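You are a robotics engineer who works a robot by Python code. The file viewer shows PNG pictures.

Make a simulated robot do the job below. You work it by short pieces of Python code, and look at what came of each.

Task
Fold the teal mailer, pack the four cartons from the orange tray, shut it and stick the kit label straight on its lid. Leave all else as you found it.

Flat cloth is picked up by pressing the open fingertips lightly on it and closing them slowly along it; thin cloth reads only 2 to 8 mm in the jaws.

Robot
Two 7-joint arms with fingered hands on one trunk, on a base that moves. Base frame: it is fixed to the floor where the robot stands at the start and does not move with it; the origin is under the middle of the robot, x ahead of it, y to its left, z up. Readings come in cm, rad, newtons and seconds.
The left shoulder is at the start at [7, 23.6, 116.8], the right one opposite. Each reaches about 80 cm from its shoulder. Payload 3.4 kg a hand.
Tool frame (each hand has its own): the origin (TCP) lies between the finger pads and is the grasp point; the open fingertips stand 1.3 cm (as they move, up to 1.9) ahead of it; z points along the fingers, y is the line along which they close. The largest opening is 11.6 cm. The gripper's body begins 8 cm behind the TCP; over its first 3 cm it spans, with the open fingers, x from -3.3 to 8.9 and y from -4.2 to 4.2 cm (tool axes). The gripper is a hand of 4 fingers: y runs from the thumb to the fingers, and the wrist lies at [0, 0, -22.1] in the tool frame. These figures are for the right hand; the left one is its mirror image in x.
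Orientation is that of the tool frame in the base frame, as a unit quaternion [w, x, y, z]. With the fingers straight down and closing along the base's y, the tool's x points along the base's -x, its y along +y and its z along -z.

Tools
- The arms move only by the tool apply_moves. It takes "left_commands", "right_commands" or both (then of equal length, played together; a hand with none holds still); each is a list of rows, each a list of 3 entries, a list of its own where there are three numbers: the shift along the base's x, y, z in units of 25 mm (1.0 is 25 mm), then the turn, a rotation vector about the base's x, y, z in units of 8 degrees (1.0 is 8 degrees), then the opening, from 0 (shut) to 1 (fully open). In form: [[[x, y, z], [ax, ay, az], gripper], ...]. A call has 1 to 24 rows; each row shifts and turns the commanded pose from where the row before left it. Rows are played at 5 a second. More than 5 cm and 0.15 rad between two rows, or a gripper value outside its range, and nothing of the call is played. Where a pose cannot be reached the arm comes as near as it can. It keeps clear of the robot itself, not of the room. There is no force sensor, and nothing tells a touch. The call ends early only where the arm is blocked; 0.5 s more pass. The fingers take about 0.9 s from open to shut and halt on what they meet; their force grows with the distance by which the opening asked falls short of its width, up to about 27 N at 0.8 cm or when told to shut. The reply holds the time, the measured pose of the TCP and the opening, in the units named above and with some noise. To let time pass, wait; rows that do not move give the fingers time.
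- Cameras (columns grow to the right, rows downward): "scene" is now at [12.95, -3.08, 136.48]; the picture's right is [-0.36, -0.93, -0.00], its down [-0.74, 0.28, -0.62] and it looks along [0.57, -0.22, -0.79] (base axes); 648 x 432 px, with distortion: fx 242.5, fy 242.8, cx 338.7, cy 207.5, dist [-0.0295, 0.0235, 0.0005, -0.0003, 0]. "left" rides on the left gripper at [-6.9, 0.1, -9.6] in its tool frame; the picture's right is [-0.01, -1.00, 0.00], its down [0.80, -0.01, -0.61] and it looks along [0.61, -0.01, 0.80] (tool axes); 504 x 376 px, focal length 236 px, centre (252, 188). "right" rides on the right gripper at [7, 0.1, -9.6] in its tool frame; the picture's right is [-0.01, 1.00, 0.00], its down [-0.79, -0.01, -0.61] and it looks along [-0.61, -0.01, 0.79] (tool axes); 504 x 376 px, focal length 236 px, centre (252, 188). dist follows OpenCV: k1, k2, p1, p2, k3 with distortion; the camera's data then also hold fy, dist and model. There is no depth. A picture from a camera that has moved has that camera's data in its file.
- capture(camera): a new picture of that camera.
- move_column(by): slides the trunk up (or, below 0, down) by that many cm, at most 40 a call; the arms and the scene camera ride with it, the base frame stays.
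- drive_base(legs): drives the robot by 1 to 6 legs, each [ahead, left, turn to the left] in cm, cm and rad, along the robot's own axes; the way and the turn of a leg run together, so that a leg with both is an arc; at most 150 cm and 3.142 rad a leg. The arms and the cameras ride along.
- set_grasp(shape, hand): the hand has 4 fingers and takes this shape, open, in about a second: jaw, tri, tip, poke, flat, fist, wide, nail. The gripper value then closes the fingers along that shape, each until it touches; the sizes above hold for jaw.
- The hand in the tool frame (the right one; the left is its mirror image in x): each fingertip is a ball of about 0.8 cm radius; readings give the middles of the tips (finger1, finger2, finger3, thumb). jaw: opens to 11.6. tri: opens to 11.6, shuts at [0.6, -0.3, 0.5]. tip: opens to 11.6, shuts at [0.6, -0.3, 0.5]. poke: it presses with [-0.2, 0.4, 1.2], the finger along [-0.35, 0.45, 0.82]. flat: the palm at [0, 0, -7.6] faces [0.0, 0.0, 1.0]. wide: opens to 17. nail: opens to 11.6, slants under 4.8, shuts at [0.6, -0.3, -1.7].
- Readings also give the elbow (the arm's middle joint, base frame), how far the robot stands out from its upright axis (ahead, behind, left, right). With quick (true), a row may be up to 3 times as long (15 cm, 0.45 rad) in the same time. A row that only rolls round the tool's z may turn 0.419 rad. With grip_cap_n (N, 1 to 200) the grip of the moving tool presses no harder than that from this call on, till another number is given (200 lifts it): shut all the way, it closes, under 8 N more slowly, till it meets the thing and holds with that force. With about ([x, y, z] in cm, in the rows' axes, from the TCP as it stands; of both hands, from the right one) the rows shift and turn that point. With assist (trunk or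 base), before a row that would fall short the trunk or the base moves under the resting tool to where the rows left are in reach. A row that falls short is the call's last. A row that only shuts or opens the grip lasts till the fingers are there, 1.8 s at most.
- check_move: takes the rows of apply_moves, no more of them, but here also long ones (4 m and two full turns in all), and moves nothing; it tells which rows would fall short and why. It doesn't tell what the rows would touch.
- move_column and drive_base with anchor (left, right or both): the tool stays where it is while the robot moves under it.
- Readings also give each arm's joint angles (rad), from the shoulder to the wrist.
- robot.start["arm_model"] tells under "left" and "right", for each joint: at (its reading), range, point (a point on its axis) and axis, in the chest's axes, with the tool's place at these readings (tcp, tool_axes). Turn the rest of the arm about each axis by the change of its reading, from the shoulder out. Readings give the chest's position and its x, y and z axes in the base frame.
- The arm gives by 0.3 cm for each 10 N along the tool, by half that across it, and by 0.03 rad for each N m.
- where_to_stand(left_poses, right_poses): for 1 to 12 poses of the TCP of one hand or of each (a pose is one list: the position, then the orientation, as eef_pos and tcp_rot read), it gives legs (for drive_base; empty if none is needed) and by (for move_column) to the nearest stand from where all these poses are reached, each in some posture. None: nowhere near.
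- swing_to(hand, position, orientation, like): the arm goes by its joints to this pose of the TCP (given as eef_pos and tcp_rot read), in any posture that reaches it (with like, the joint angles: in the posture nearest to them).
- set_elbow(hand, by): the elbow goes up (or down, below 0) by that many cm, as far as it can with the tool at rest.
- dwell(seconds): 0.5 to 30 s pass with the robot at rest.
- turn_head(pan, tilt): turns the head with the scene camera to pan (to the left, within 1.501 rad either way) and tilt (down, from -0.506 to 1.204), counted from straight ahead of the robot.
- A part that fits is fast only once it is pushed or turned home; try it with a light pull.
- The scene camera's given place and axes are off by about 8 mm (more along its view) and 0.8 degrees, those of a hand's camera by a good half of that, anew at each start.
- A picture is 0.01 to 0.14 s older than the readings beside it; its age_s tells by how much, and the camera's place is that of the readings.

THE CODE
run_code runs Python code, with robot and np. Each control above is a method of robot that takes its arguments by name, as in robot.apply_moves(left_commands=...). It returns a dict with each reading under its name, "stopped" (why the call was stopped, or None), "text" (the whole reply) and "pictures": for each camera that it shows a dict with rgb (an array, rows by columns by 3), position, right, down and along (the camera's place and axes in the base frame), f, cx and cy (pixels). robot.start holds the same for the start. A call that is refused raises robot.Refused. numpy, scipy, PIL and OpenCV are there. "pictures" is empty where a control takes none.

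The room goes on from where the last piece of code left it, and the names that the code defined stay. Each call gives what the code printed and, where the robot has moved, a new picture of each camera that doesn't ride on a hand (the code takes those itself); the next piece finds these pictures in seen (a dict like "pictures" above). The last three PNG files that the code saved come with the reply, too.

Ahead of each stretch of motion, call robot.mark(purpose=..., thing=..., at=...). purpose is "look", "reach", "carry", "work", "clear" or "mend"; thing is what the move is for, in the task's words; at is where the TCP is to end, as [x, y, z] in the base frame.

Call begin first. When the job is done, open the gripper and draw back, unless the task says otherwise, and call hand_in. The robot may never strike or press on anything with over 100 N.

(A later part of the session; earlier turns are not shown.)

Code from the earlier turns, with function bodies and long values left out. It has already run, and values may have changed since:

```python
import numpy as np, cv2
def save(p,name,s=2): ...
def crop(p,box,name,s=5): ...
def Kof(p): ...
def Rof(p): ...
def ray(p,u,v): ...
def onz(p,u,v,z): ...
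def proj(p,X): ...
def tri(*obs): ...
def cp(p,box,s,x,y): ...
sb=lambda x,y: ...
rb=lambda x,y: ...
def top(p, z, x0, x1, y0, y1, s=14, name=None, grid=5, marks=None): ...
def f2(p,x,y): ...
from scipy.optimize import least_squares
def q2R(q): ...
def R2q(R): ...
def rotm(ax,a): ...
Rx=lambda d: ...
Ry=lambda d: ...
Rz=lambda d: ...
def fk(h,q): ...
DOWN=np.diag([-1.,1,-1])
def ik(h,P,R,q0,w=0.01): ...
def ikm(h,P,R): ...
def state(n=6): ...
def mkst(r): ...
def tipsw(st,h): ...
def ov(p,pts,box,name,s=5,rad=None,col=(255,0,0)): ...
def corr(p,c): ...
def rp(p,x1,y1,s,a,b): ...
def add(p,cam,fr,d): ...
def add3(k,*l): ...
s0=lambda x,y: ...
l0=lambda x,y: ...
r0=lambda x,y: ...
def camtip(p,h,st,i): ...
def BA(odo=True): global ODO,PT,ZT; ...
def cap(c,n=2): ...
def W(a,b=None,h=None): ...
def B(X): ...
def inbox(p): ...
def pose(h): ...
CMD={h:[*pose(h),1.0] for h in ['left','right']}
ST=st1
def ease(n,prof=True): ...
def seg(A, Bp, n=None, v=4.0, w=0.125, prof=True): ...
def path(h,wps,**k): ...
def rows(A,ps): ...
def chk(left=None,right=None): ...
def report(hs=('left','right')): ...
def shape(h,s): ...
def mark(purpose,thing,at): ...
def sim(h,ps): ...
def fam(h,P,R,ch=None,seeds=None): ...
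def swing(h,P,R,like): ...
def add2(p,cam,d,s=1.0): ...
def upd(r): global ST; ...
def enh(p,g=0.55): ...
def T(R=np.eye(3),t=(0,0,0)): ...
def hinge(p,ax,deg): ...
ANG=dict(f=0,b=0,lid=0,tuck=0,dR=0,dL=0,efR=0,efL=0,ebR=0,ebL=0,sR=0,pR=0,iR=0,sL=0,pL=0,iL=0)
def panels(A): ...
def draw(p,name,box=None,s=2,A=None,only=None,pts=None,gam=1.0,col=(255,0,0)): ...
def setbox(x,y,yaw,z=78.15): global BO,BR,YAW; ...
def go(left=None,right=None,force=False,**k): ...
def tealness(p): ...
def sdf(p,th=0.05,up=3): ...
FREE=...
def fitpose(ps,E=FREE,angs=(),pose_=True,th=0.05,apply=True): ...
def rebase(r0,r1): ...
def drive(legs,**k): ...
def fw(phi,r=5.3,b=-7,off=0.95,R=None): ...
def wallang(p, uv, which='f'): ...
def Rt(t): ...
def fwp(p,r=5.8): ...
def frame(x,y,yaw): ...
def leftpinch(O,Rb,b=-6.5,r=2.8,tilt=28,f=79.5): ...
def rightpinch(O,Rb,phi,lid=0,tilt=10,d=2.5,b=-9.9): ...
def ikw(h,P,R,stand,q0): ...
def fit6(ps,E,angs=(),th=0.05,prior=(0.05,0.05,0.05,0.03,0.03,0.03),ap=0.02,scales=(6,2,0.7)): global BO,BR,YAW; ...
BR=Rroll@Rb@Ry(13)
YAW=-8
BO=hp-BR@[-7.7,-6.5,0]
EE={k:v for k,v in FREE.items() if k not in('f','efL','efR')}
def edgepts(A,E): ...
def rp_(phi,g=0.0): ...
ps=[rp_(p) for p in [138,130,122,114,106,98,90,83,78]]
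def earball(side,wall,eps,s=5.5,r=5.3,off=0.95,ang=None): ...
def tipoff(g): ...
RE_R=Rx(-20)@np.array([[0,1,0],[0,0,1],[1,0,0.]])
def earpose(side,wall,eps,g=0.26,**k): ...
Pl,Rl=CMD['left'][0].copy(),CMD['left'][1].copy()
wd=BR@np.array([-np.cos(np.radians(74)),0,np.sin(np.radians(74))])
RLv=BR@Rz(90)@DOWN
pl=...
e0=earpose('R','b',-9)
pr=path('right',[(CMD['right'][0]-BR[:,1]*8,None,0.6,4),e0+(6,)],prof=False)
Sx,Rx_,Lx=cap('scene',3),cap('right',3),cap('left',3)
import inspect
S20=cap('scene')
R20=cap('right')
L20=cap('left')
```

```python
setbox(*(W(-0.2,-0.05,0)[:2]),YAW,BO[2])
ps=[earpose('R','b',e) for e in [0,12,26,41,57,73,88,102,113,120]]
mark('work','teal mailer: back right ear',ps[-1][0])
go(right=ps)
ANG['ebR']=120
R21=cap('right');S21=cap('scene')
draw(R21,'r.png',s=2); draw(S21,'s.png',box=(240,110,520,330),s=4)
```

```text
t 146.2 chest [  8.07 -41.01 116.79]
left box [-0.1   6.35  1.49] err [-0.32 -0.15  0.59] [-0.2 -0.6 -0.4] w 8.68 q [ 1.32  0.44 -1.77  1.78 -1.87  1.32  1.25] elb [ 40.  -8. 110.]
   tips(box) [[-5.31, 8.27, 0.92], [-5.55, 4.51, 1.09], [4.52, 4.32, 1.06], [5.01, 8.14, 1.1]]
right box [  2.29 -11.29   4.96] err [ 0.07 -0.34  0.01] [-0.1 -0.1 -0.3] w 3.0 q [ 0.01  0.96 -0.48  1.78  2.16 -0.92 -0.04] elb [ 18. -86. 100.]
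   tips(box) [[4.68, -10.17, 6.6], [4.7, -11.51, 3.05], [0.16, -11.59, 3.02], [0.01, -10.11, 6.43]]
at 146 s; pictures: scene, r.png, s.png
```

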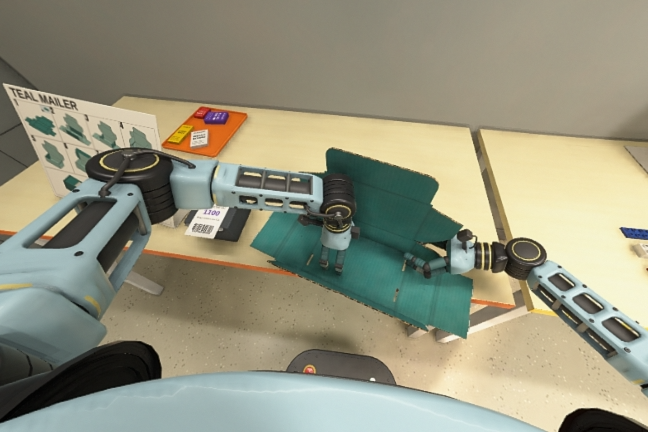

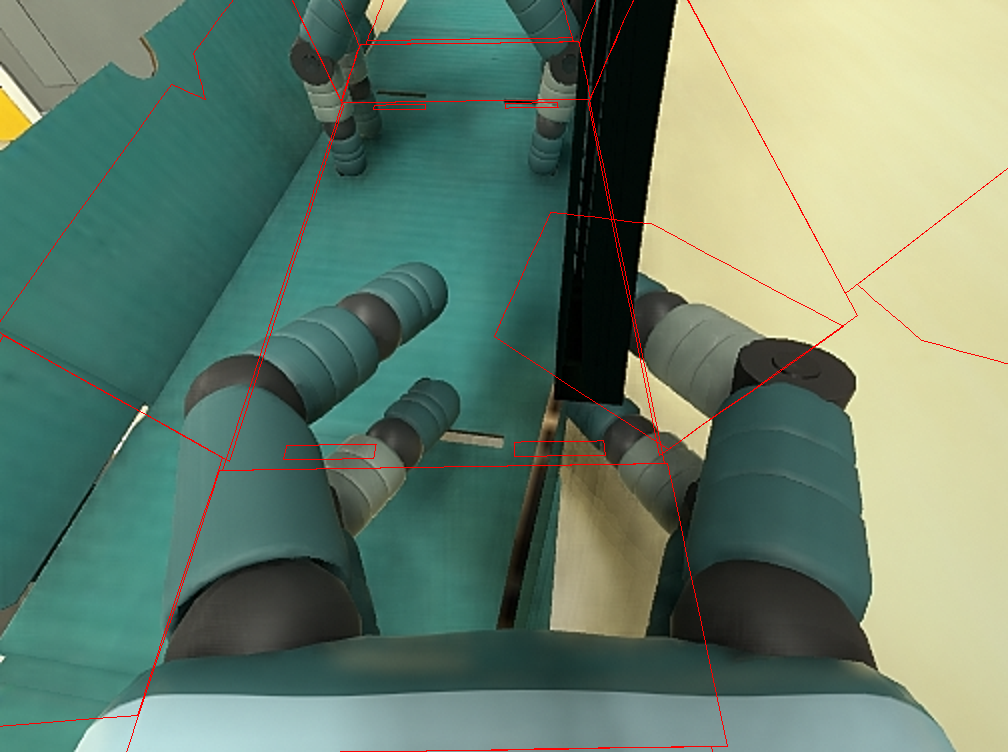

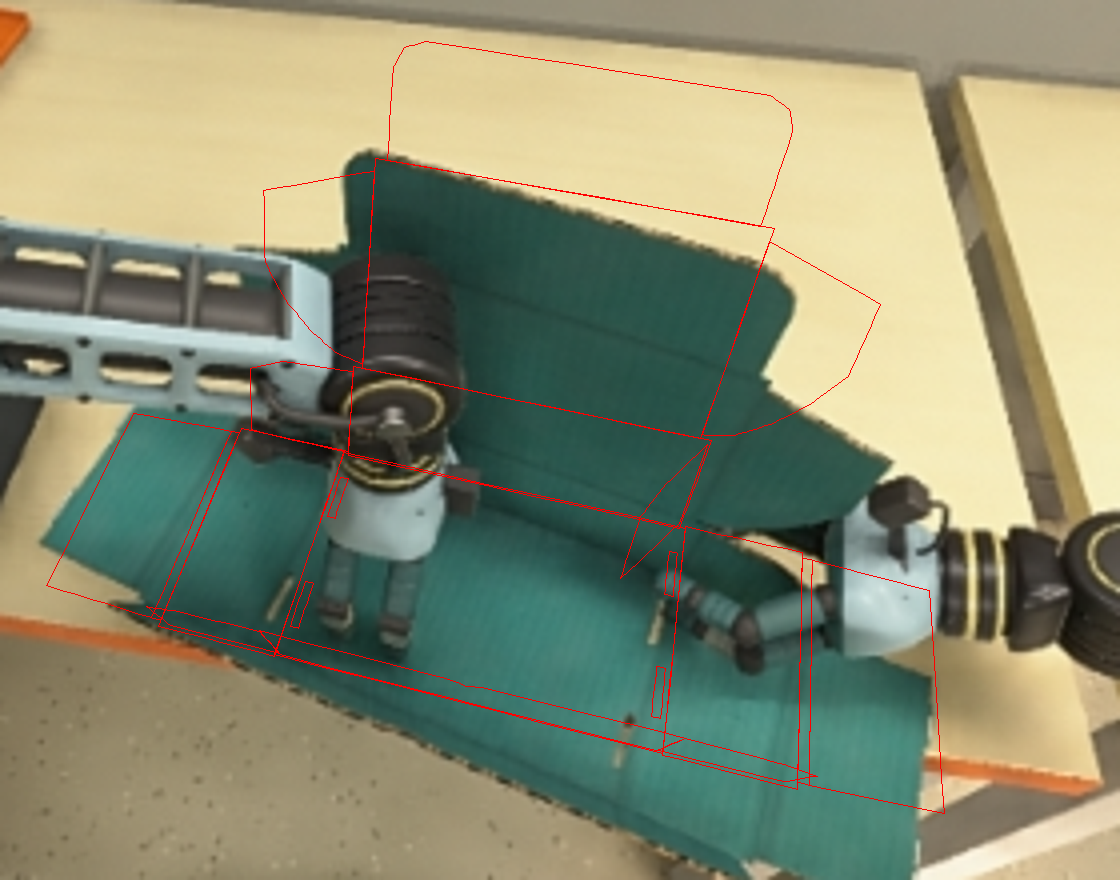

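```python
L21=cap('left')
ANG.update(ebR=10,b=105,f=58)
setbox(46.2,-43,-16,BO[2])
draw(S21,'s.png',box=(240,110,520,370),s=4); save(L21,'l.png',2); save(R21,'r.png',2)
```

```text
at 146 s; pictures: s.png, l.png, r.png
```

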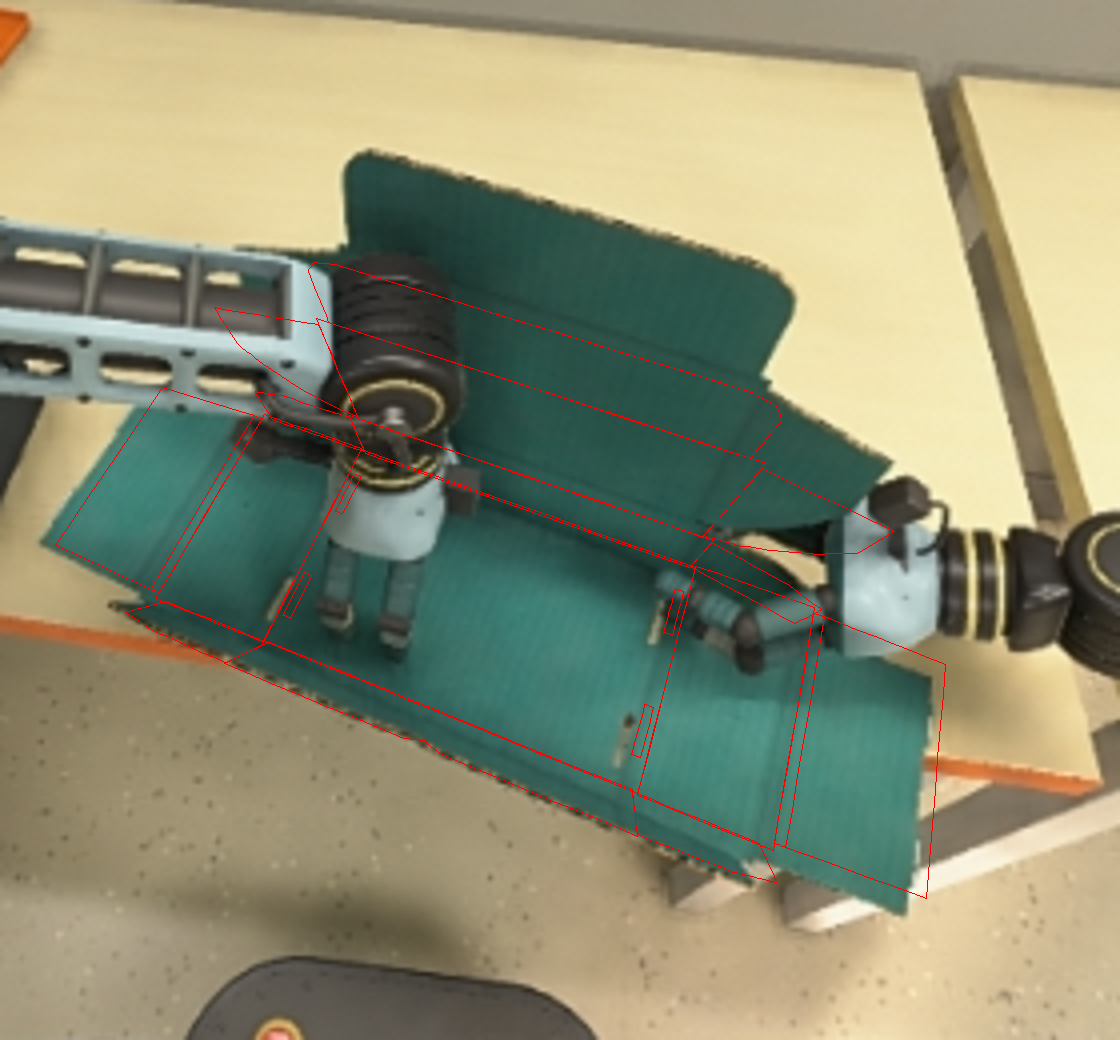

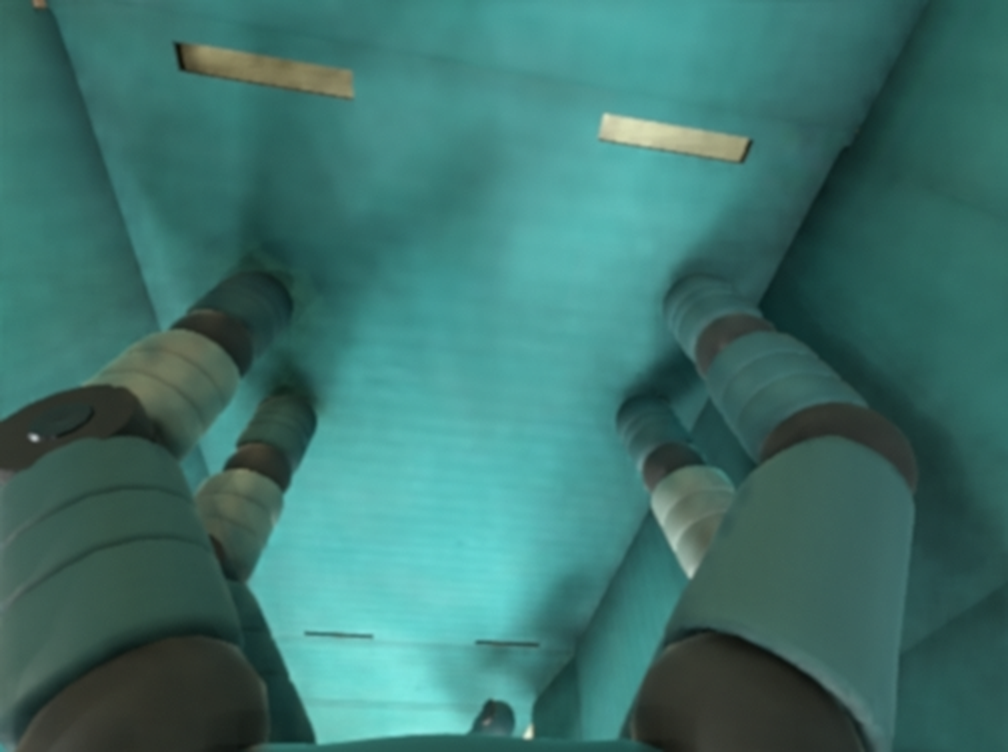

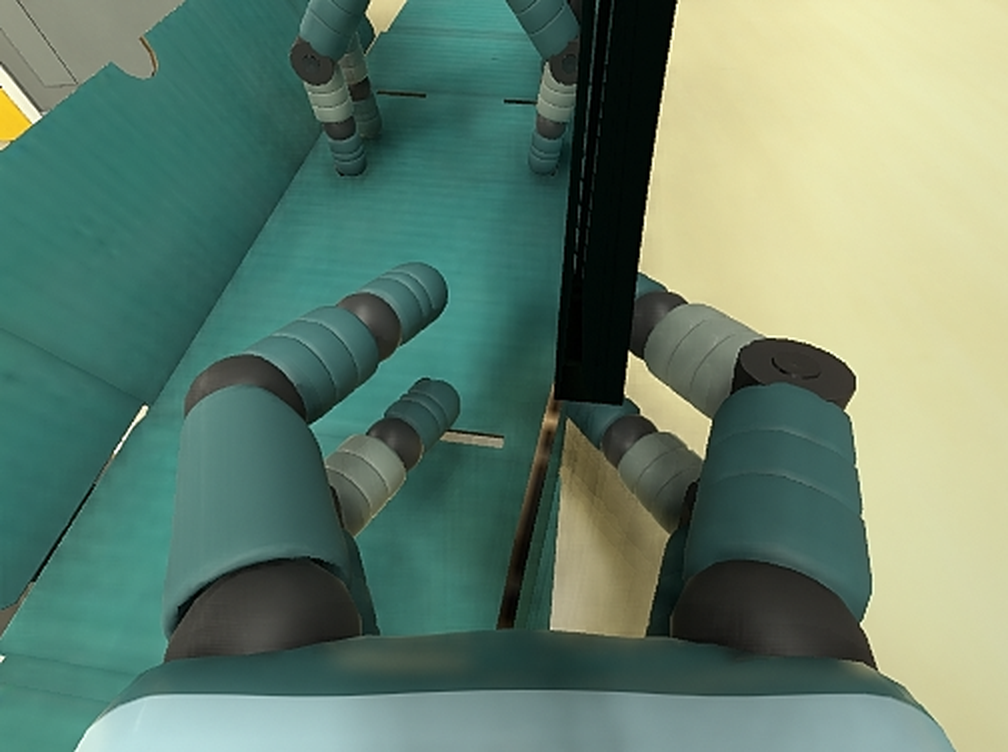

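```python
def slotfit(p,uvs,ids,s=2,apply=True):
    # uvs: slot centres in s-times pixels; ids (a,b)
    X=np.array([onz(p,u/s-.5+.5/s*0,v/s-.5,BO[2]) for u,v in uvs]).reshape(-1,3);M=np.array(ids,float)
    f=lambda x:((M@Rz(x[2])[:2,:2].T+x[:2])-X[:,:2]).ravel()
    r=least_squares(f,[BO[0],BO[1],YAW]);print('slotfit',r.x.round(2),r.fun.round(2))
    if apply:setbox(*r.x,BO[2])
slotfit(L21,[(266,70),(674,139),(339,635),(507,643)],[(-4.08,11.48),(4.08,11.48),(-4.08,-11.48),(4.08,-11.48)])
ANG.update(b=94,f=58,ebR=10)
fitpose([S21],{'f':[1,4],'tuck':[1,2,3,4,5],'dR':[3,4,5],'iL':[0,1],'iR':[0,1,2]},angs=('b','f','lid'))
draw(S21,'s.png',box=(240,110,520,370),s=4); draw(L21,'l.png',s=2); draw(R21,'r.png',s=2)
report()
```

```text
slotfit [ 45.52 -42.29 -16.98] [-0.08 -0.31 -0.1  -0.3   0.18  0.27  0.01  0.33]
fit [ 45.78 -41.93 -17.11  96.05  65.92  -3.68   0.53] inliers 0.88
left box [0.68 5.51 1.49] err [-0.32 -0.15  0.59] [-0.2 -0.6 -0.4] w 8.68 q [ 1.32  0.44 -1.77  1.78 -1.87  1.32  1.25] elb [ 40.  -8. 110.]
   tips(box) [[-4.77, 6.59, 0.92], [-4.42, 2.85, 1.09], [5.56, 4.22, 1.06], [5.45, 8.07, 1.1]]
right box [  5.78 -11.55   4.96] err [ 0.07 -0.34  0.01] [-0.1 -0.1 -0.3] w 3.0 q [ 0.01  0.96 -0.48  1.78  2.16 -0.92 -0.04] elb [ 18. -86. 100.]
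   tips(box) [[7.97, -10.07, 6.6], [8.19, -11.39, 3.05], [3.72, -12.17, 3.02], [3.35, -10.74, 6.43]]
at 146 s; pictures: s.png, l.png, r.png
```

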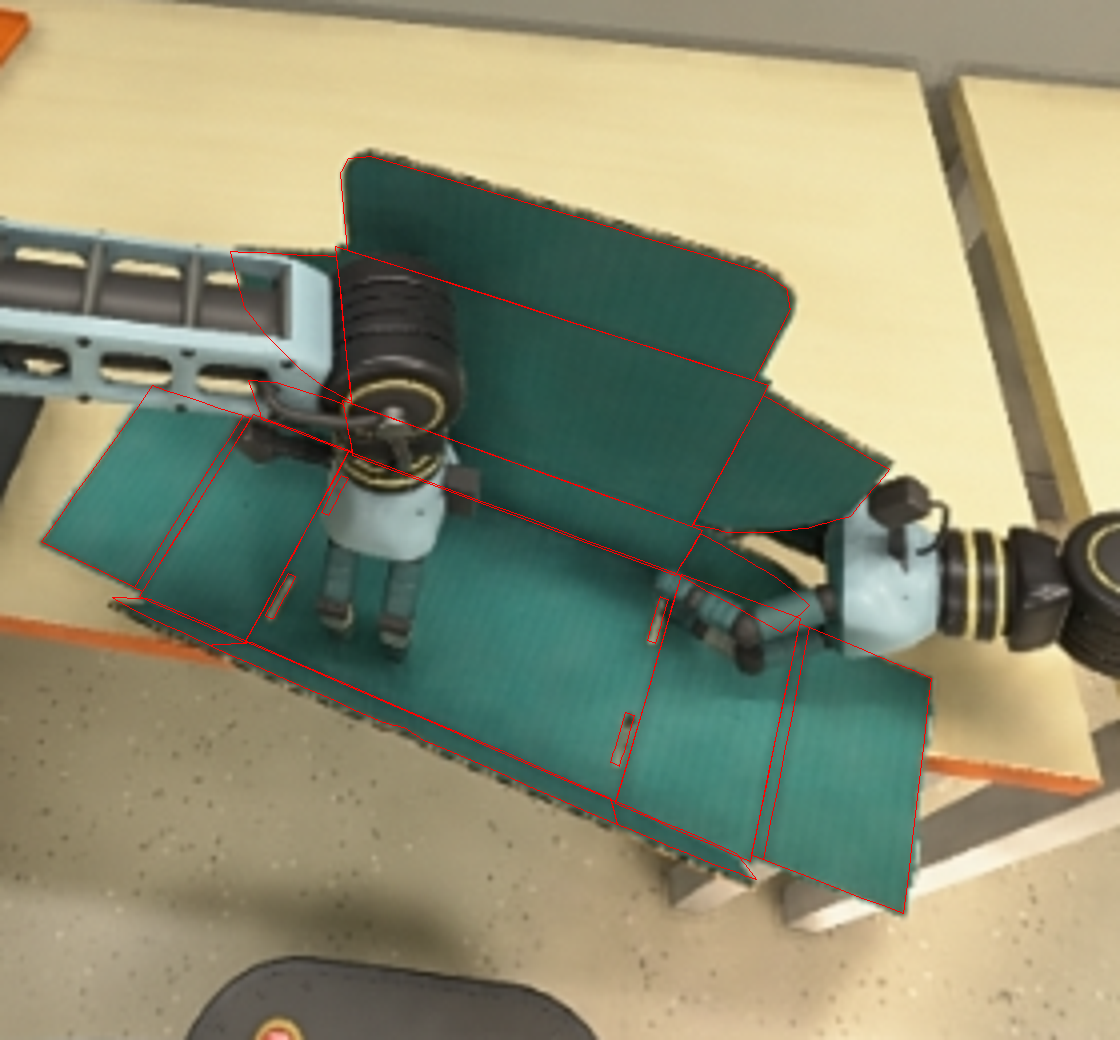

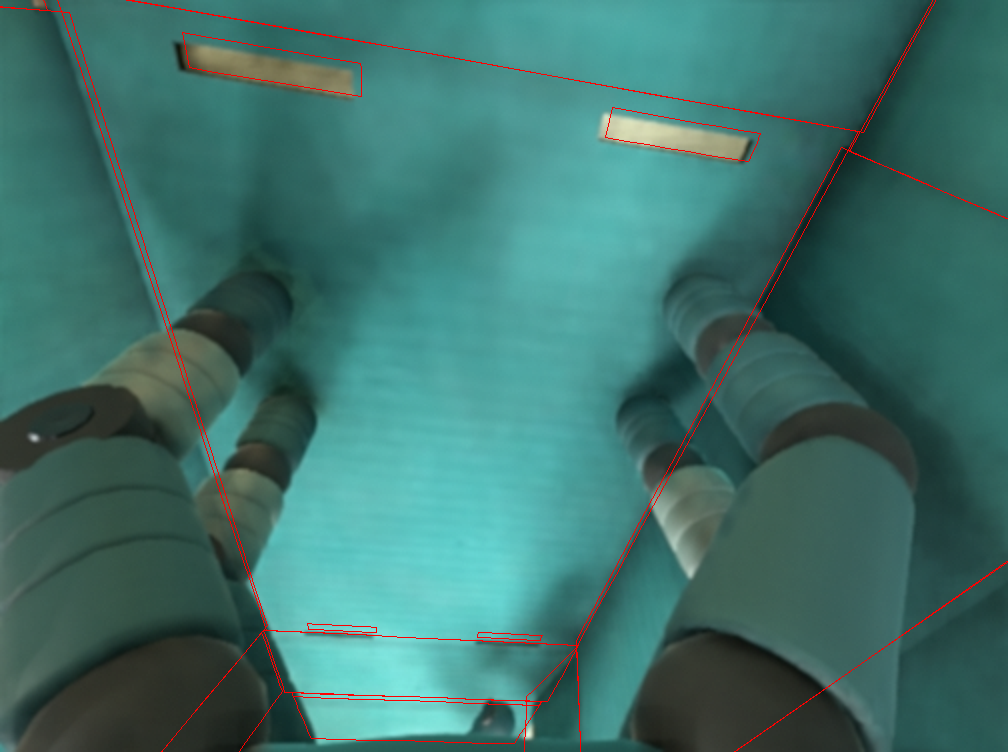

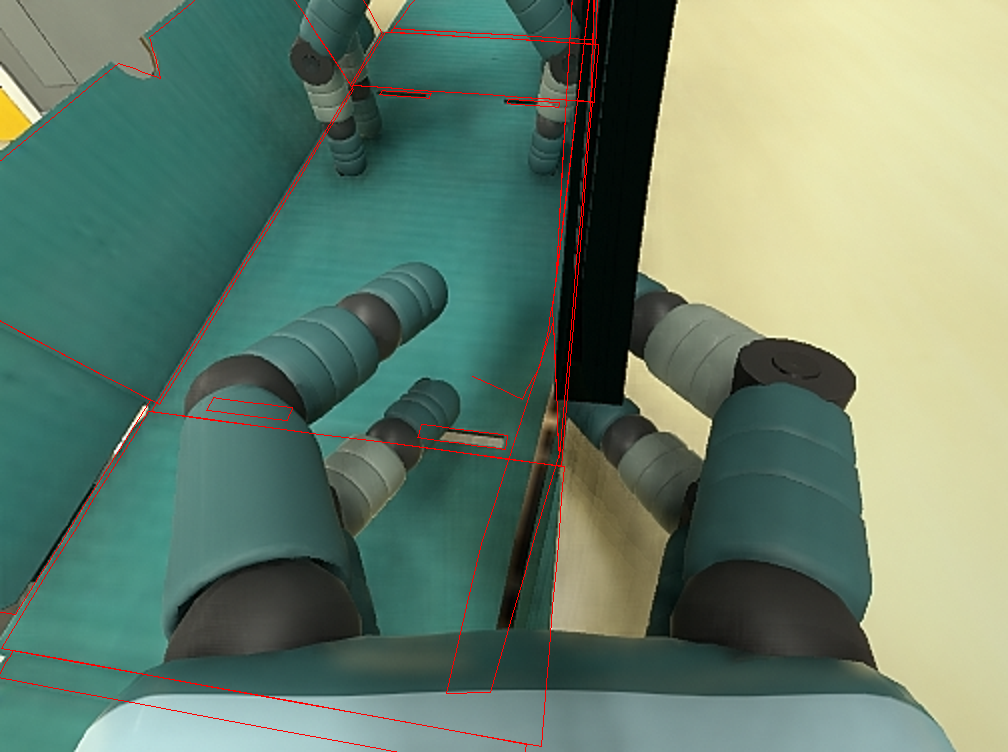

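```python
am=robot.start['arm_model']['right']; print({k:(v if k!='joints' else None) for k,v in am.items()} if isinstance(am,dict) else am)
try: print([j['range'] for j in am['joints']])
except Exception as e: print(e)
# table edge in box frame
for y in [-20,-35,-45,-55,-62,-70,-78]:
    print(B(np.array([np.interp(y,[-75,-43.5,0],[39.3,40.5,42.2]),y,77.9])).round(1))
print(ST['right_tips'],ST['left_tips'])
```

```text
{'at': [0.31451, 1.80188, -0.04608, 2.02179, -1.25053, 1.71496, 2.00259], 'range': [[-1.15192, 2.96706], [-0.40143, 2.56563], [-2.56563, 2.56563], [0.03491, 2.51327], [-2.86234, 2.86234], [-2.00713, 2.00713], [-3.00197, 3.00197]], 'point': [[6.72, -16.78, 0.04], [6.72, -23.47, 0.05], [6.13, -31.46, 1.85], [7.53, -50.12, 6.81], [17.27, -48.61, 9.13], [35.8, -40.05, 12.15], [35.82, -40.05, 6.65]], 'axis': [[0.0, -1.0, 0.0012], [-0.9502, -0.0004, -0.3116], [-0.0714, -0.9732, 0.2188], [-0.2592, 0.2299, 0.9381], [0.898, 0.415, 0.1464], [-0.4191, 0.9079, -0.0028], [0.0037, -0.0014, -1.0]], 'slides': [False, False, False, False, False, False, False], 'tcp': [35.88, -40.08, -9.99], 'tool_axes': [[-1.0, -0.0007, -0.0037], [-0.0007, 1.0, -0.0014], [0.0037, -0.0014, -1.0]]}
'joints'
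[-10.6  19.7  -0.2]
[-6.8  5.2 -0.2]
[-4.2 -4.5 -0.2]
[ -1.6 -14.2  -0.2]
[  0.2 -20.9  -0.2]
[  2.3 -28.7  -0.2]
[  4.4 -36.4  -0.2]
[[ 1.92  2.39  0.5 ]
 [-1.87  2.41  0.47]
 [-1.93 -2.13  0.38]
 [ 1.78 -2.28  0.59]] [[-1.88  5.23  0.51]
 [ 1.88  5.44  0.35]
 [ 2.   -4.63  0.49]
 [-1.83 -5.09  0.45]]
at 146 s; pictures: none, as the robot has not moved
```

```python
def handpts(h,g):
    m=1 if h=='right' else -1;t=tipoff(g);k=np.interp(g,[0,1],[4.3,5.5]);out={}
    for sx in (1,-1):
        for sy in (1,-1):
            T=np.array([1.9*sx*m,sy*t,0.45]);K=np.array([1.9*sx*m,sy*k,-4.05]);Bs=np.array([1.9*sx*m,sy*3.0,-8.3])
            n=('c' if sx>0 else 'o')+('+' if sy>0 else '-')
            out['tip'+n]=np.array([[*T,0.8]])
            out['fin'+n]=np.array([[*(T+(K-T)*u),0.8+0.35*u] for u in np.linspace(.2,1,6)]+[[*(K+(Bs-K)*u),1.15] for u in np.linspace(.25,1,4)])
    gx=lambda xs,ys,zs:np.array([[x*m,y,z,0] for x in xs for y in ys for z in zs])
    out['palm']=gx(np.linspace(-3.3,3.3,6),np.linspace(-4.2,4.2,7),[-7.6,-9,-10.5,-12.3])
    out['cam']=gx(np.linspace(4,8.9,5),[-2,-1,0,1,2],[-8,-9.5,-11,-12.3])
    out['wrist']=np.array([[0,0,z,4.0] for z in np.linspace(-15,-22,5)])
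    return out
def pdist(X,pl):
    o=pl[0];n=np.cross(pl[1]-o,pl[-1]-o)
    if np.linalg.norm(n)<1e-6:n=np.cross(pl[1]-o,pl[2]-o)
    n/=np.linalg.norm(n);e1=(pl[1]-o)/np.linalg.norm(pl[1]-o);e2=np.cross(n,e1)
    c=np.c_[(pl-o)@e1,(pl-o)@e2].astype(np.float32).reshape(-1,1,2)
    d=np.array([max(0,-cv2.pointPolygonTest(c,(float(u),float(v)),True)) for u,v in np.c_[(X-o)@e1,(X-o)@e2]])
    return np.hypot(d,(X-o)@n)
def tabledist(X):
    ex=np.interp(X[:,1],[-100,-75,-43.5,0,50],[38.3,39.3,40.5,42.2,44.1]);dx=np.maximum(ex-X[:,0],0);dz=np.maximum(X[:,2]-77.9,0)
    d=np.hypot(dx,dz);return np.where(d>0,d,-np.minimum(X[:,0]-ex,77.9-X[:,2]))
def clear(h,pose_,A=None,lim=0.6,skip=(),other=None):
    P,R,g=pose_[:3];pn={k:W(v) for k,v in panels(A or ANG).items() if not k.startswith('slot') and k not in skip};res=[]
    if other is not None:
        oh='left' if h=='right' else 'right';O=np.vstack(list(handpts(oh,other[2]).values()));OX=other[0]+O[:,:3]@other[1].T
    for n,S in handpts(h,g).items():
        X=P+S[:,:3]@R.T
        for k,pl in pn.items():
            d=(pdist(X,pl)-S[:,3]).min()-0.14
            if d<lim:res.append((round(float(d),2),n,k))
        d=(tabledist(X)-S[:,3]).min()
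        if d<lim:res.append((round(float(d),2),n,'table'))
        if other is not None:
            d=(np.linalg.norm(X[:,None]-OX[None],axis=2)-S[:,3:4]-O[:,3][None]).min()
            if d<lim+1.5:res.append((round(float(d),2),n,'other'))
    return sorted(res)
def Rear(side,th,roll=0):
    c,s=np.cos(np.radians(th)),np.sin(np.radians(th));R=Ry(roll)@np.array([[0,s,c],[1,0,0],[0,c,-s]]).T
    return R if side=='R' else np.diag([1,-1,1])@R@np.diag([-1,1,1])
def earpose2(side,wall,eps,th=68,g=0.26,s=3.0,r=6.3,roll=0,**k):
    w=1 if wall=='b' else -1;X=earball(side,wall,eps,s=s,r=r,**k);R=Rear(side,th,roll)
    ball=np.array([1.9 if side=='R' else -1.9,w*tipoff(g),0.45])
    return W(X-R@ball),BR@R,g
ANG.update(b=73,lid=0,f=66,ebR=0)
RLv=BR@Rz(90)@DOWN;Lh=(W(1.2,2,0.7),RLv,0.75)
ps=[earpose2('R','b',e) for e in [-6,15,40,65,90,115,135,150]]
for e,p,s_ in zip([0,15,40,65,90,115,135,150],ps,sim('right',ps)):
    A=dict(ANG,ebR=e);print(e,B(p[0]).round(1),s_[0].round(2),round(s_[1],2),clear('right',p,A,other=Lh))
print('front')
ps=[earpose2('R','f',e,g=0.2) for e in [-6,15,40,65,90,115,135,150]]
for e,p,s_ in zip([0,15,40,65,90,115,135,150],ps,sim('right',ps)):
    A=dict(ANG,ebR=75,efR=e);print(e,B(p[0]).round(1),s_[0].round(2),round(s_[1],2),clear('right',p,A,other=Lh))
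print(clear('left',Lh,dict(ANG,b=88),lim=1))
```

```text
0 [  7.8 -19.8   2. ] [ 0.19  1.09 -0.55  2.05  1.23 -1.21  0.92] 0.0 [(-0.11, 'tipo-', 'iR'), (0.27, 'tipo-', 'pR'), (0.28, 'tipo+', 'table'), (0.28, 'tipo-', 'table')]
15 [  5.6 -20.    2.6] [ 0.13  1.16 -0.53  2.15  1.23 -1.17  0.98] 0.0 [(0.12, 'tipc+', 'ebR'), (0.33, 'finc+', 'ebR'), (0.56, 'tipo-', 'iR')]
40 [  3.1 -19.1   3.4] [ 0.09  1.19 -0.53  2.25  1.19 -1.16  1.07] 0.0 [(0.12, 'tipc+', 'ebR'), (0.42, 'finc+', 'ebR')]
65 [  1.2 -17.2   4. ] [ 0.1   1.15 -0.56  2.32  1.12 -1.21  1.16] 0.0 [(0.12, 'tipc+', 'ebR'), (0.43, 'finc+', 'ebR')]
90 [  0.2 -14.6   4.3] [ 0.16  1.04 -0.62  2.33  1.04 -1.29  1.23] 0.0 [(0.11, 'tipc+', 'ebR'), (0.38, 'finc+', 'ebR')]
115 [  0.4 -11.9   4.2] [ 0.24  0.91 -0.69  2.29  0.97 -1.37  1.27] 0.0 [(0.1, 'tipc+', 'ebR'), (0.26, 'finc+', 'ebR')]
135 [ 1.4 -9.9  3.9] [ 0.3   0.82 -0.73  2.22  0.95 -1.4   1.27] 0.0 [(0.1, 'tipc+', 'ebR'), (0.13, 'finc+', 'ebR')]
150 [ 2.5 -8.7  3.6] [ 0.35  0.77 -0.75  2.16  0.94 -1.42  1.25] 0.0 [(-0.2, 'finc+', 'ebR'), (0.1, 'tipc+', 'ebR'), (1.62, 'cam', 'other')]
front
0 [ -8.4 -19.8   1.6] [-0.31  1.39 -0.48  2.51  0.97 -0.91  1.28] 0.35 [(-0.42, 'tipo+', 'iR'), (0.09, 'tipo+', 'pR'), (0.34, 'fino+', 'iR')]
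15 [ -6.3 -20.    2.6] [-0.25  1.42 -0.47  2.51  1.01 -0.93  1.29] 0.13 [(0.13, 'tipc-', 'efR'), (0.27, 'finc-', 'efR'), (0.52, 'tipo+', 'iR')]
40 [ -3.9 -19.1   3.6] [-0.16  1.34 -0.46  2.49  1.05 -1.04  1.27] 0.0 [(0.13, 'tipc-', 'efR'), (0.37, 'finc-', 'efR')]
65 [ -2.1 -17.2   4.5] [-0.01  1.19 -0.51  2.43  1.06 -1.19  1.24] 0.0 [(0.12, 'tipc-', 'efR'), (0.41, 'finc-', 'efR')]
90 [ -1.2 -14.6   4.9] [ 0.11  1.04 -0.59  2.39  1.01 -1.31  1.26] 0.0 [(-0.67, 'finc+', 'ebR'), (0.11, 'tipc-', 'efR'), (0.38, 'finc-', 'efR'), (0.45, 'tipc+', 'ebR')]
115 [ -1.4 -11.9   4.8] [ 0.19  0.91 -0.67  2.36  0.94 -1.39  1.3 ] 0.0 [(-0.41, 'fino+', 'ebR'), (-0.11, 'tipo+', 'ebR'), (0.1, 'tipc-', 'efR'), (0.28, 'finc-', 'efR')]
135 [-2.3 -9.9  4.4] [ 0.22  0.83 -0.73  2.34  0.87 -1.43  1.34] 0.0 [(-0.8, 'fino+', 'ebR'), (0.1, 'tipc-', 'efR'), (0.17, 'finc-', 'efR')]
150 [-3.3 -8.7  3.9] [ 0.22  0.79 -0.77  2.34  0.81 -1.45  1.37] 0.0 [(0.03, 'finc-', 'efR'), (0.09, 'tipc-', 'efR'), (2.09, 'cam', 'other')]
[(-0.69, 'tipc+', 'base'), (-0.69, 'tipc-', 'base'), (-0.69, 'tipo+', 'base'), (-0.69, 'tipo-', 'base'), (-0.3, 'tipc+', 'table'), (-0.3, 'tipc-', 'table'), (-0.3, 'tipo+', 'table'), (-0.3, 'tipo-', 'table'), (0.08, 'finc-', 'b'), (0.08, 'fino-', 'b'), (0.14, 'finc+', 'base'), (0.14, 'finc-', 'base'), (0.14, 'fino+', 'base'), (0.14, 'fino-', 'base'), (0.32, 'tipc-', 'b'), (0.32, 'tipo-', 'b'), (0.53, 'finc+', 'table'), (0.53, 'finc-', 'table'), (0.53, 'fino+', 'table'), (0.53, 'fino-', 'table')]
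at 146 s; pictures: none, as the robot has not moved
```

```python
sE=lambda e:np.interp(e,[0,40],[3.6,3.0])
P0=earpose2('R','b',-5,s=3.6)
rp=path('right',[(W(8.4,-14.6,4.9),BR@Rear('R',24),0.26,3),(P0[0],P0[1],0.26,8)],prof=False)
for p,s_ in zip(rp,sim('right',rp)):
    print(B(p[0]).round(1),s_[0].round(2),round(s_[1],2),clear('right',p,dict(ANG,ebR=0),lim=0.8))
Lc=CMD['left']
lp=[tuple(Lc)]*3+path('left',[(Lc[0]+[0,0,1.1],None,None,1),(W(1.2,2,2.0),RLv,0.75,3),(W(1.2,2,0.7),RLv,0.75,2)],prof=False)
for p,s_ in zip(lp,sim('left',lp)):
    print(B(p[0]).round(1),s_[0].round(2),round(s_[1],2))
chk(lp,rp)
```

```text
[  6.5 -12.4   4.9] [-0.    0.97 -0.46  1.78  2.16 -0.89 -0.02] 0.0 [(-0.93, 'finc+', 'ebR'), (-0.63, 'tipo+', 'ebR'), (-0.57, 'finc+', 'b'), (-0.28, 'fino+', 'ebR'), (-0.27, 'finc+', 'dR'), (-0.23, 'tipo+', 'b'), (-0.08, 'tipc+', 'b'), (0.13, 'finc+', 'lid'), (0.19, 'tipc+', 'ebR'), (0.58, 'tipc+', 'lid'), (0.6, 'fino+', 'b')]
[  7.5 -13.5   4.9] [-0.03  1.01 -0.44  1.8   2.17 -0.85 -0.  ] 0.0 [(-0.84, 'tipc+', 'ebR'), (-0.53, 'finc+', 'ebR'), (-0.46, 'tipc+', 'b'), (0.26, 'tipo+', 'ebR'), (0.33, 'finc+', 'dR'), (0.35, 'finc+', 'b'), (0.56, 'tipc+', 'lid'), (0.57, 'fino+', 'ebR'), (0.61, 'tipc+', 'dR')]
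[  8.4 -14.6   4.9] [-0.06  1.04 -0.41  1.81  2.17 -0.8   0.02] 0.0 [(0.12, 'tipc+', 'ebR'), (0.43, 'finc+', 'ebR')]
[  8.3 -15.3   4.6] [-0.03  1.11 -0.45  1.86  2.09 -0.77  0.13] 0.0 [(0.18, 'tipc+', 'ebR'), (0.42, 'finc+', 'ebR')]
[  8.3 -15.9   4.3] [ 0.01  1.17 -0.5   1.91  1.98 -0.75  0.27] 0.0 [(0.24, 'tipc+', 'ebR'), (0.46, 'finc+', 'ebR')]
[  8.2 -16.6   4. ] [ 0.06  1.21 -0.54  1.95  1.85 -0.76  0.41] 0.0 [(0.31, 'tipc+', 'ebR'), (0.51, 'finc+', 'ebR')]
[  8.1 -17.2   3.7] [ 0.11  1.23 -0.57  1.98  1.72 -0.8   0.55] 0.0 [(0.37, 'tipc+', 'ebR'), (0.56, 'finc+', 'ebR')]
[  8.1 -17.9   3.4] [ 0.16  1.23 -0.6   2.01  1.59 -0.86  0.68] 0.0 [(0.45, 'tipc+', 'ebR'), (0.61, 'finc+', 'ebR')]
[  8.  -18.6   3.1] [ 0.21  1.22 -0.63  2.03  1.48 -0.94  0.79] 0.0 [(0.52, 'tipc+', 'ebR'), (0.67, 'finc+', 'ebR'), (0.79, 'tipo-', 'pR'), (0.79, 'tipo-', 'sR')]
[  7.9 -19.2   2.9] [ 0.26  1.2  -0.66  2.05  1.38 -1.04  0.88] 0.0 [(0.59, 'tipc+', 'ebR'), (0.64, 'tipo-', 'iR'), (0.64, 'tipo-', 'pR'), (0.73, 'finc+', 'ebR')]
[  7.9 -19.9   2.6] [ 0.31  1.17 -0.69  2.06  1.29 -1.14  0.96] 0.0 [(0.49, 'tipo-', 'iR'), (0.67, 'tipc+', 'ebR'), (0.76, 'tipo-', 'pR'), (0.8, 'finc+', 'ebR')]
[0.9 5.8 0.9] [ 1.31  0.42 -1.77  1.73 -1.86  1.31  1.23] 0.0
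[0.9 5.8 0.9] [ 1.31  0.42 -1.77  1.73 -1.86  1.31  1.23] 0.0
[0.9 5.8 0.9] [ 1.31  0.42 -1.77  1.73 -1.86  1.31  1.23] 0.0
[0.9 5.8 2. ] [ 1.33  0.43 -1.76  1.75 -1.84  1.33  1.23] 0.0
[1.  4.5 2. ] [ 1.33  0.39 -1.76  1.73 -1.84  1.34  1.2 ] 0.0
[1.1 3.3 2. ] [ 1.33  0.35 -1.76  1.71 -1.84  1.34  1.17] 0.0
[1.2 2.  2. ] [ 1.33  0.31 -1.76  1.69 -1.83  1.34  1.14] 0.0
[1.2 2.  1.3] [ 1.32  0.31 -1.77  1.68 -1.84  1.33  1.13] 0.0
[1.2 2.  0.7] [ 1.31  0.3  -1.78  1.67 -1.85  1.32  1.13] 0.0
check: every row is in reach
left fingertips at the last pose, as now bent (base frame): [[43.0, -37.0, 78.2], [41.7, -40.6, 78.3], [51.2, -43.6, 78.2], [52.8, -40.2, 78.2]]
right fingertips at the last pose, as now bent (base frame): [[50.3, -62.1, 81.0], [49.3, -65.5, 79.5], [44.9, -64.2, 79.6], [45.8, -60.8, 80.9]]
at 146 s; pictures: scene
```

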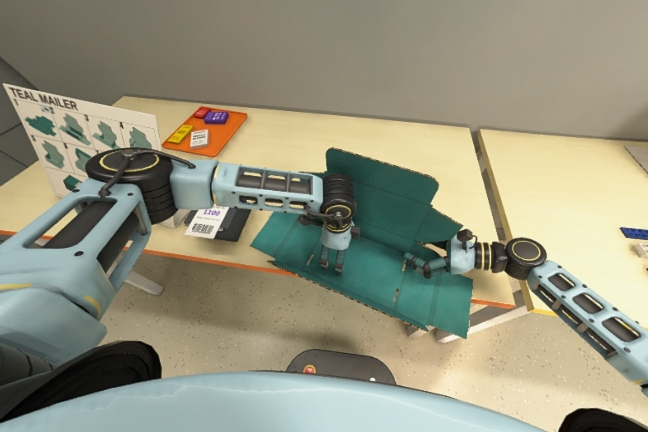

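```python
lp=[tuple(Lc)]*4+lp[3:]
mark('mend','teal mailer: back right ear',rp[-1][0])
go(left=lp,right=rp)
S22=cap('scene');R22=cap('right')
fitpose([S22],{'f':[1,4],'tuck':[1,2,3,4,5],'dR':[3,4,5],'iL':[0,1],'iR':[0,1]},angs=('b','f','lid'))
draw(S22,'s.png',box=(240,110,520,370),s=4); draw(R22,'r.png',s=2)
```

```text
t 149.0 chest [  8.24 -41.03 116.9 ]
left box [1.25 2.04 1.36] err [0.06 0.02 0.66] [ 0.   0.  -0.2] w 8.62 q [ 1.33  0.3  -1.78  1.7  -1.84  1.32  1.14] elb [ 41. -12. 110.]
   tips(box) [[-3.97, 3.94, 0.85], [-3.83, 0.17, 0.86], [6.46, 0.07, 0.94], [6.49, 3.88, 0.99]]
right box [  7.82 -19.99   2.48] err [-0.09 -0.1  -0.08] [0.1 0.  0.2] w 3.03 q [ 0.31  1.2  -0.7   2.08  1.3  -1.12  0.96] elb [ 21. -89. 107.]
   tips(box) [[10.18, -18.12, 2.83], [10.02, -21.56, 1.36], [5.69, -21.65, 1.41], [5.53, -18.13, 2.6]]
fit [ 45.83 -41.96 -17.58  73.97  66.1    2.05   0.11] inliers 0.98
at 149 s; pictures: scene, s.png, r.png
```

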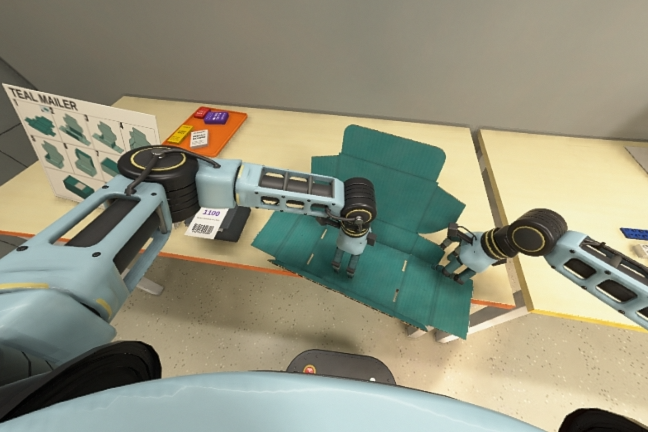

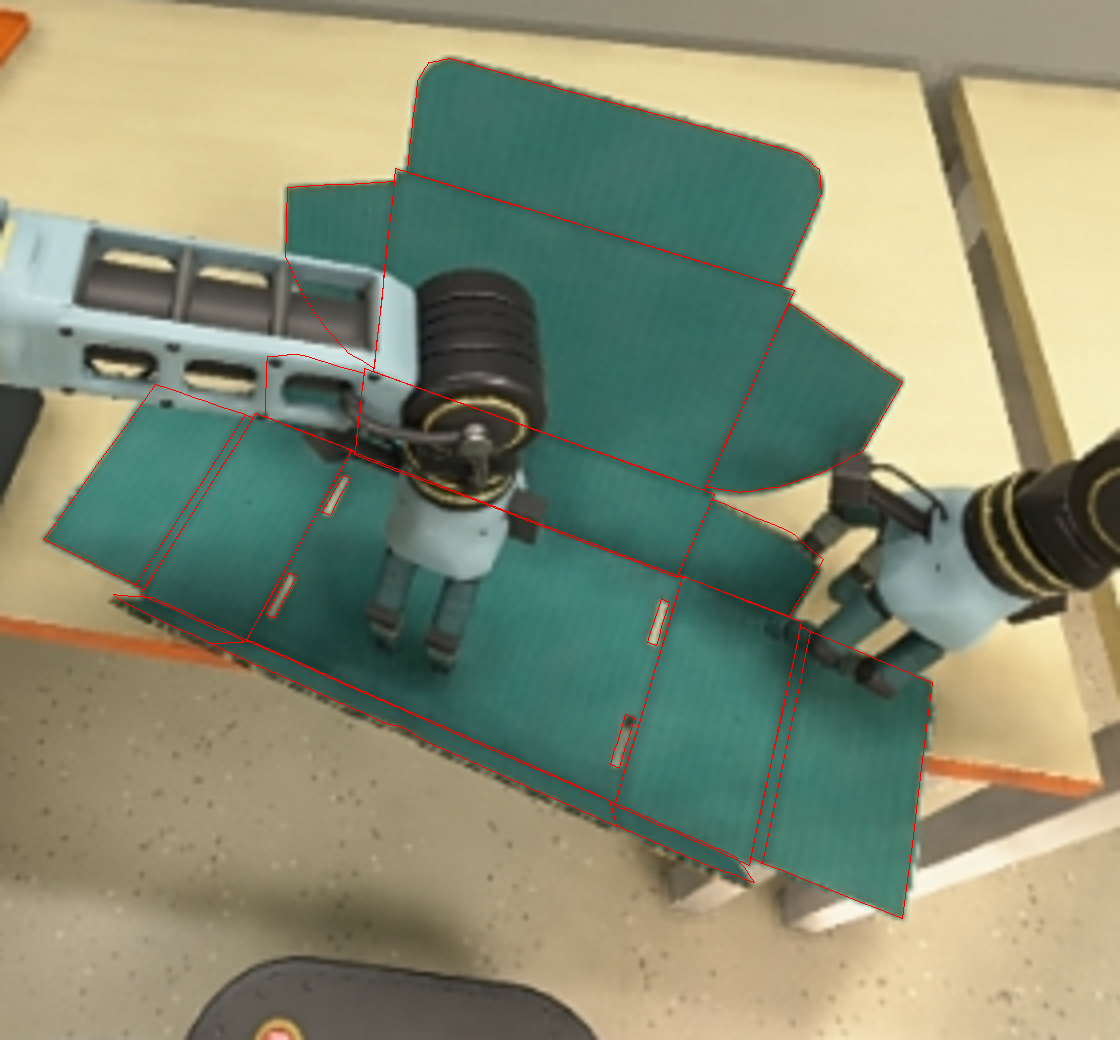

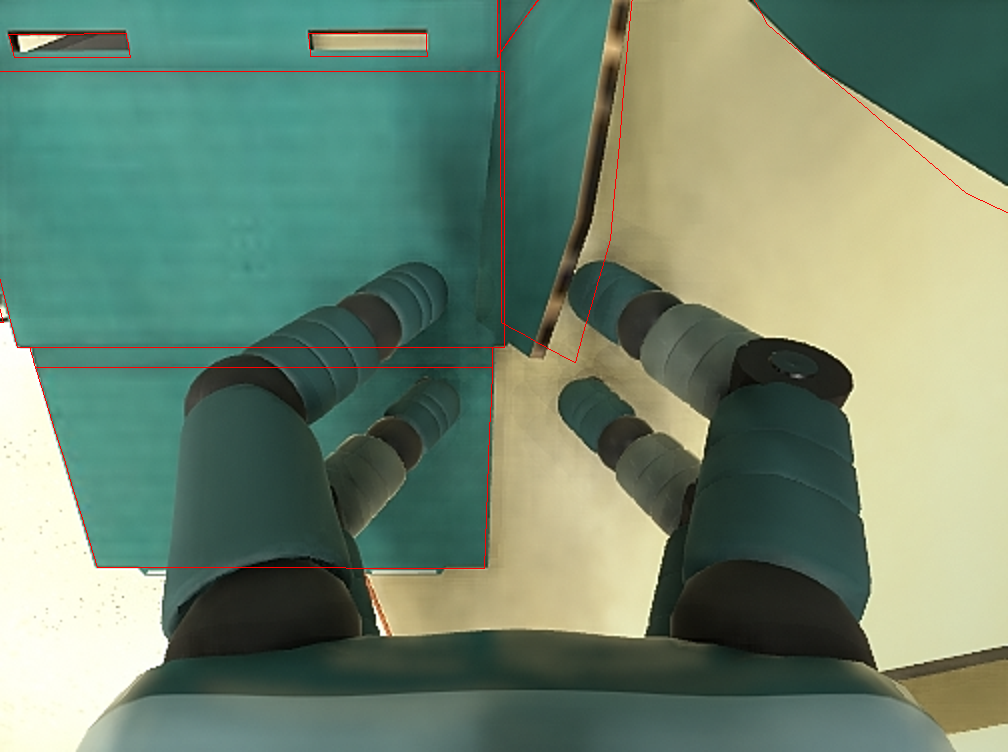

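```python
ps=[earpose2('R','b',e,s=sE(e)) for e in [5,17,30,43,55,65]]
mark('work','teal mailer: back right ear',earpose2('R','b',150)[0])
go(right=ps)
S23=cap('scene');R23=cap('right');ANG['ebR']=65
fitpose([S23],{'f':[1,4],'tuck':[1,2,3,4,5],'dR':[3,4,5],'iL':[0,1],'iR':[0,1]},angs=('b','f','lid'))
draw(S23,'s.png',box=(240,110,520,370),s=4); draw(R23,'r.png',s=2)
```

```text
t 150.8 chest [  8.25 -41.04 116.89]
left box [1.24 1.97 1.33] err [ 0.1  -0.08  0.63] [-0.   0.1 -0.1] w 8.72 q [ 1.33  0.3  -1.78  1.7  -1.84  1.32  1.15] elb [ 41. -12. 110.]
   tips(box) [[-4.0, 3.81, 0.83], [-3.92, 0.07, 0.88], [6.47, 0.06, 0.91], [6.45, 3.91, 0.8]]
right box [  1.07 -17.39   3.79] err [-0.1  -0.16 -0.12] [-0.1  0.   0.1] w 3.02 q [ 0.23  1.24 -0.72  2.34  1.14 -1.11  1.23] elb [ 20. -90. 107.]
   tips(box) [[3.39, -15.39, 4.06], [3.27, -18.96, 2.67], [-1.06, -19.04, 2.72], [-1.21, -15.52, 3.91]]
fit [ 45.75 -41.92 -17.66  79.57  66.22   0.6   -0.32] inliers 0.93
at 151 s; pictures: scene, s.png, r.png
```

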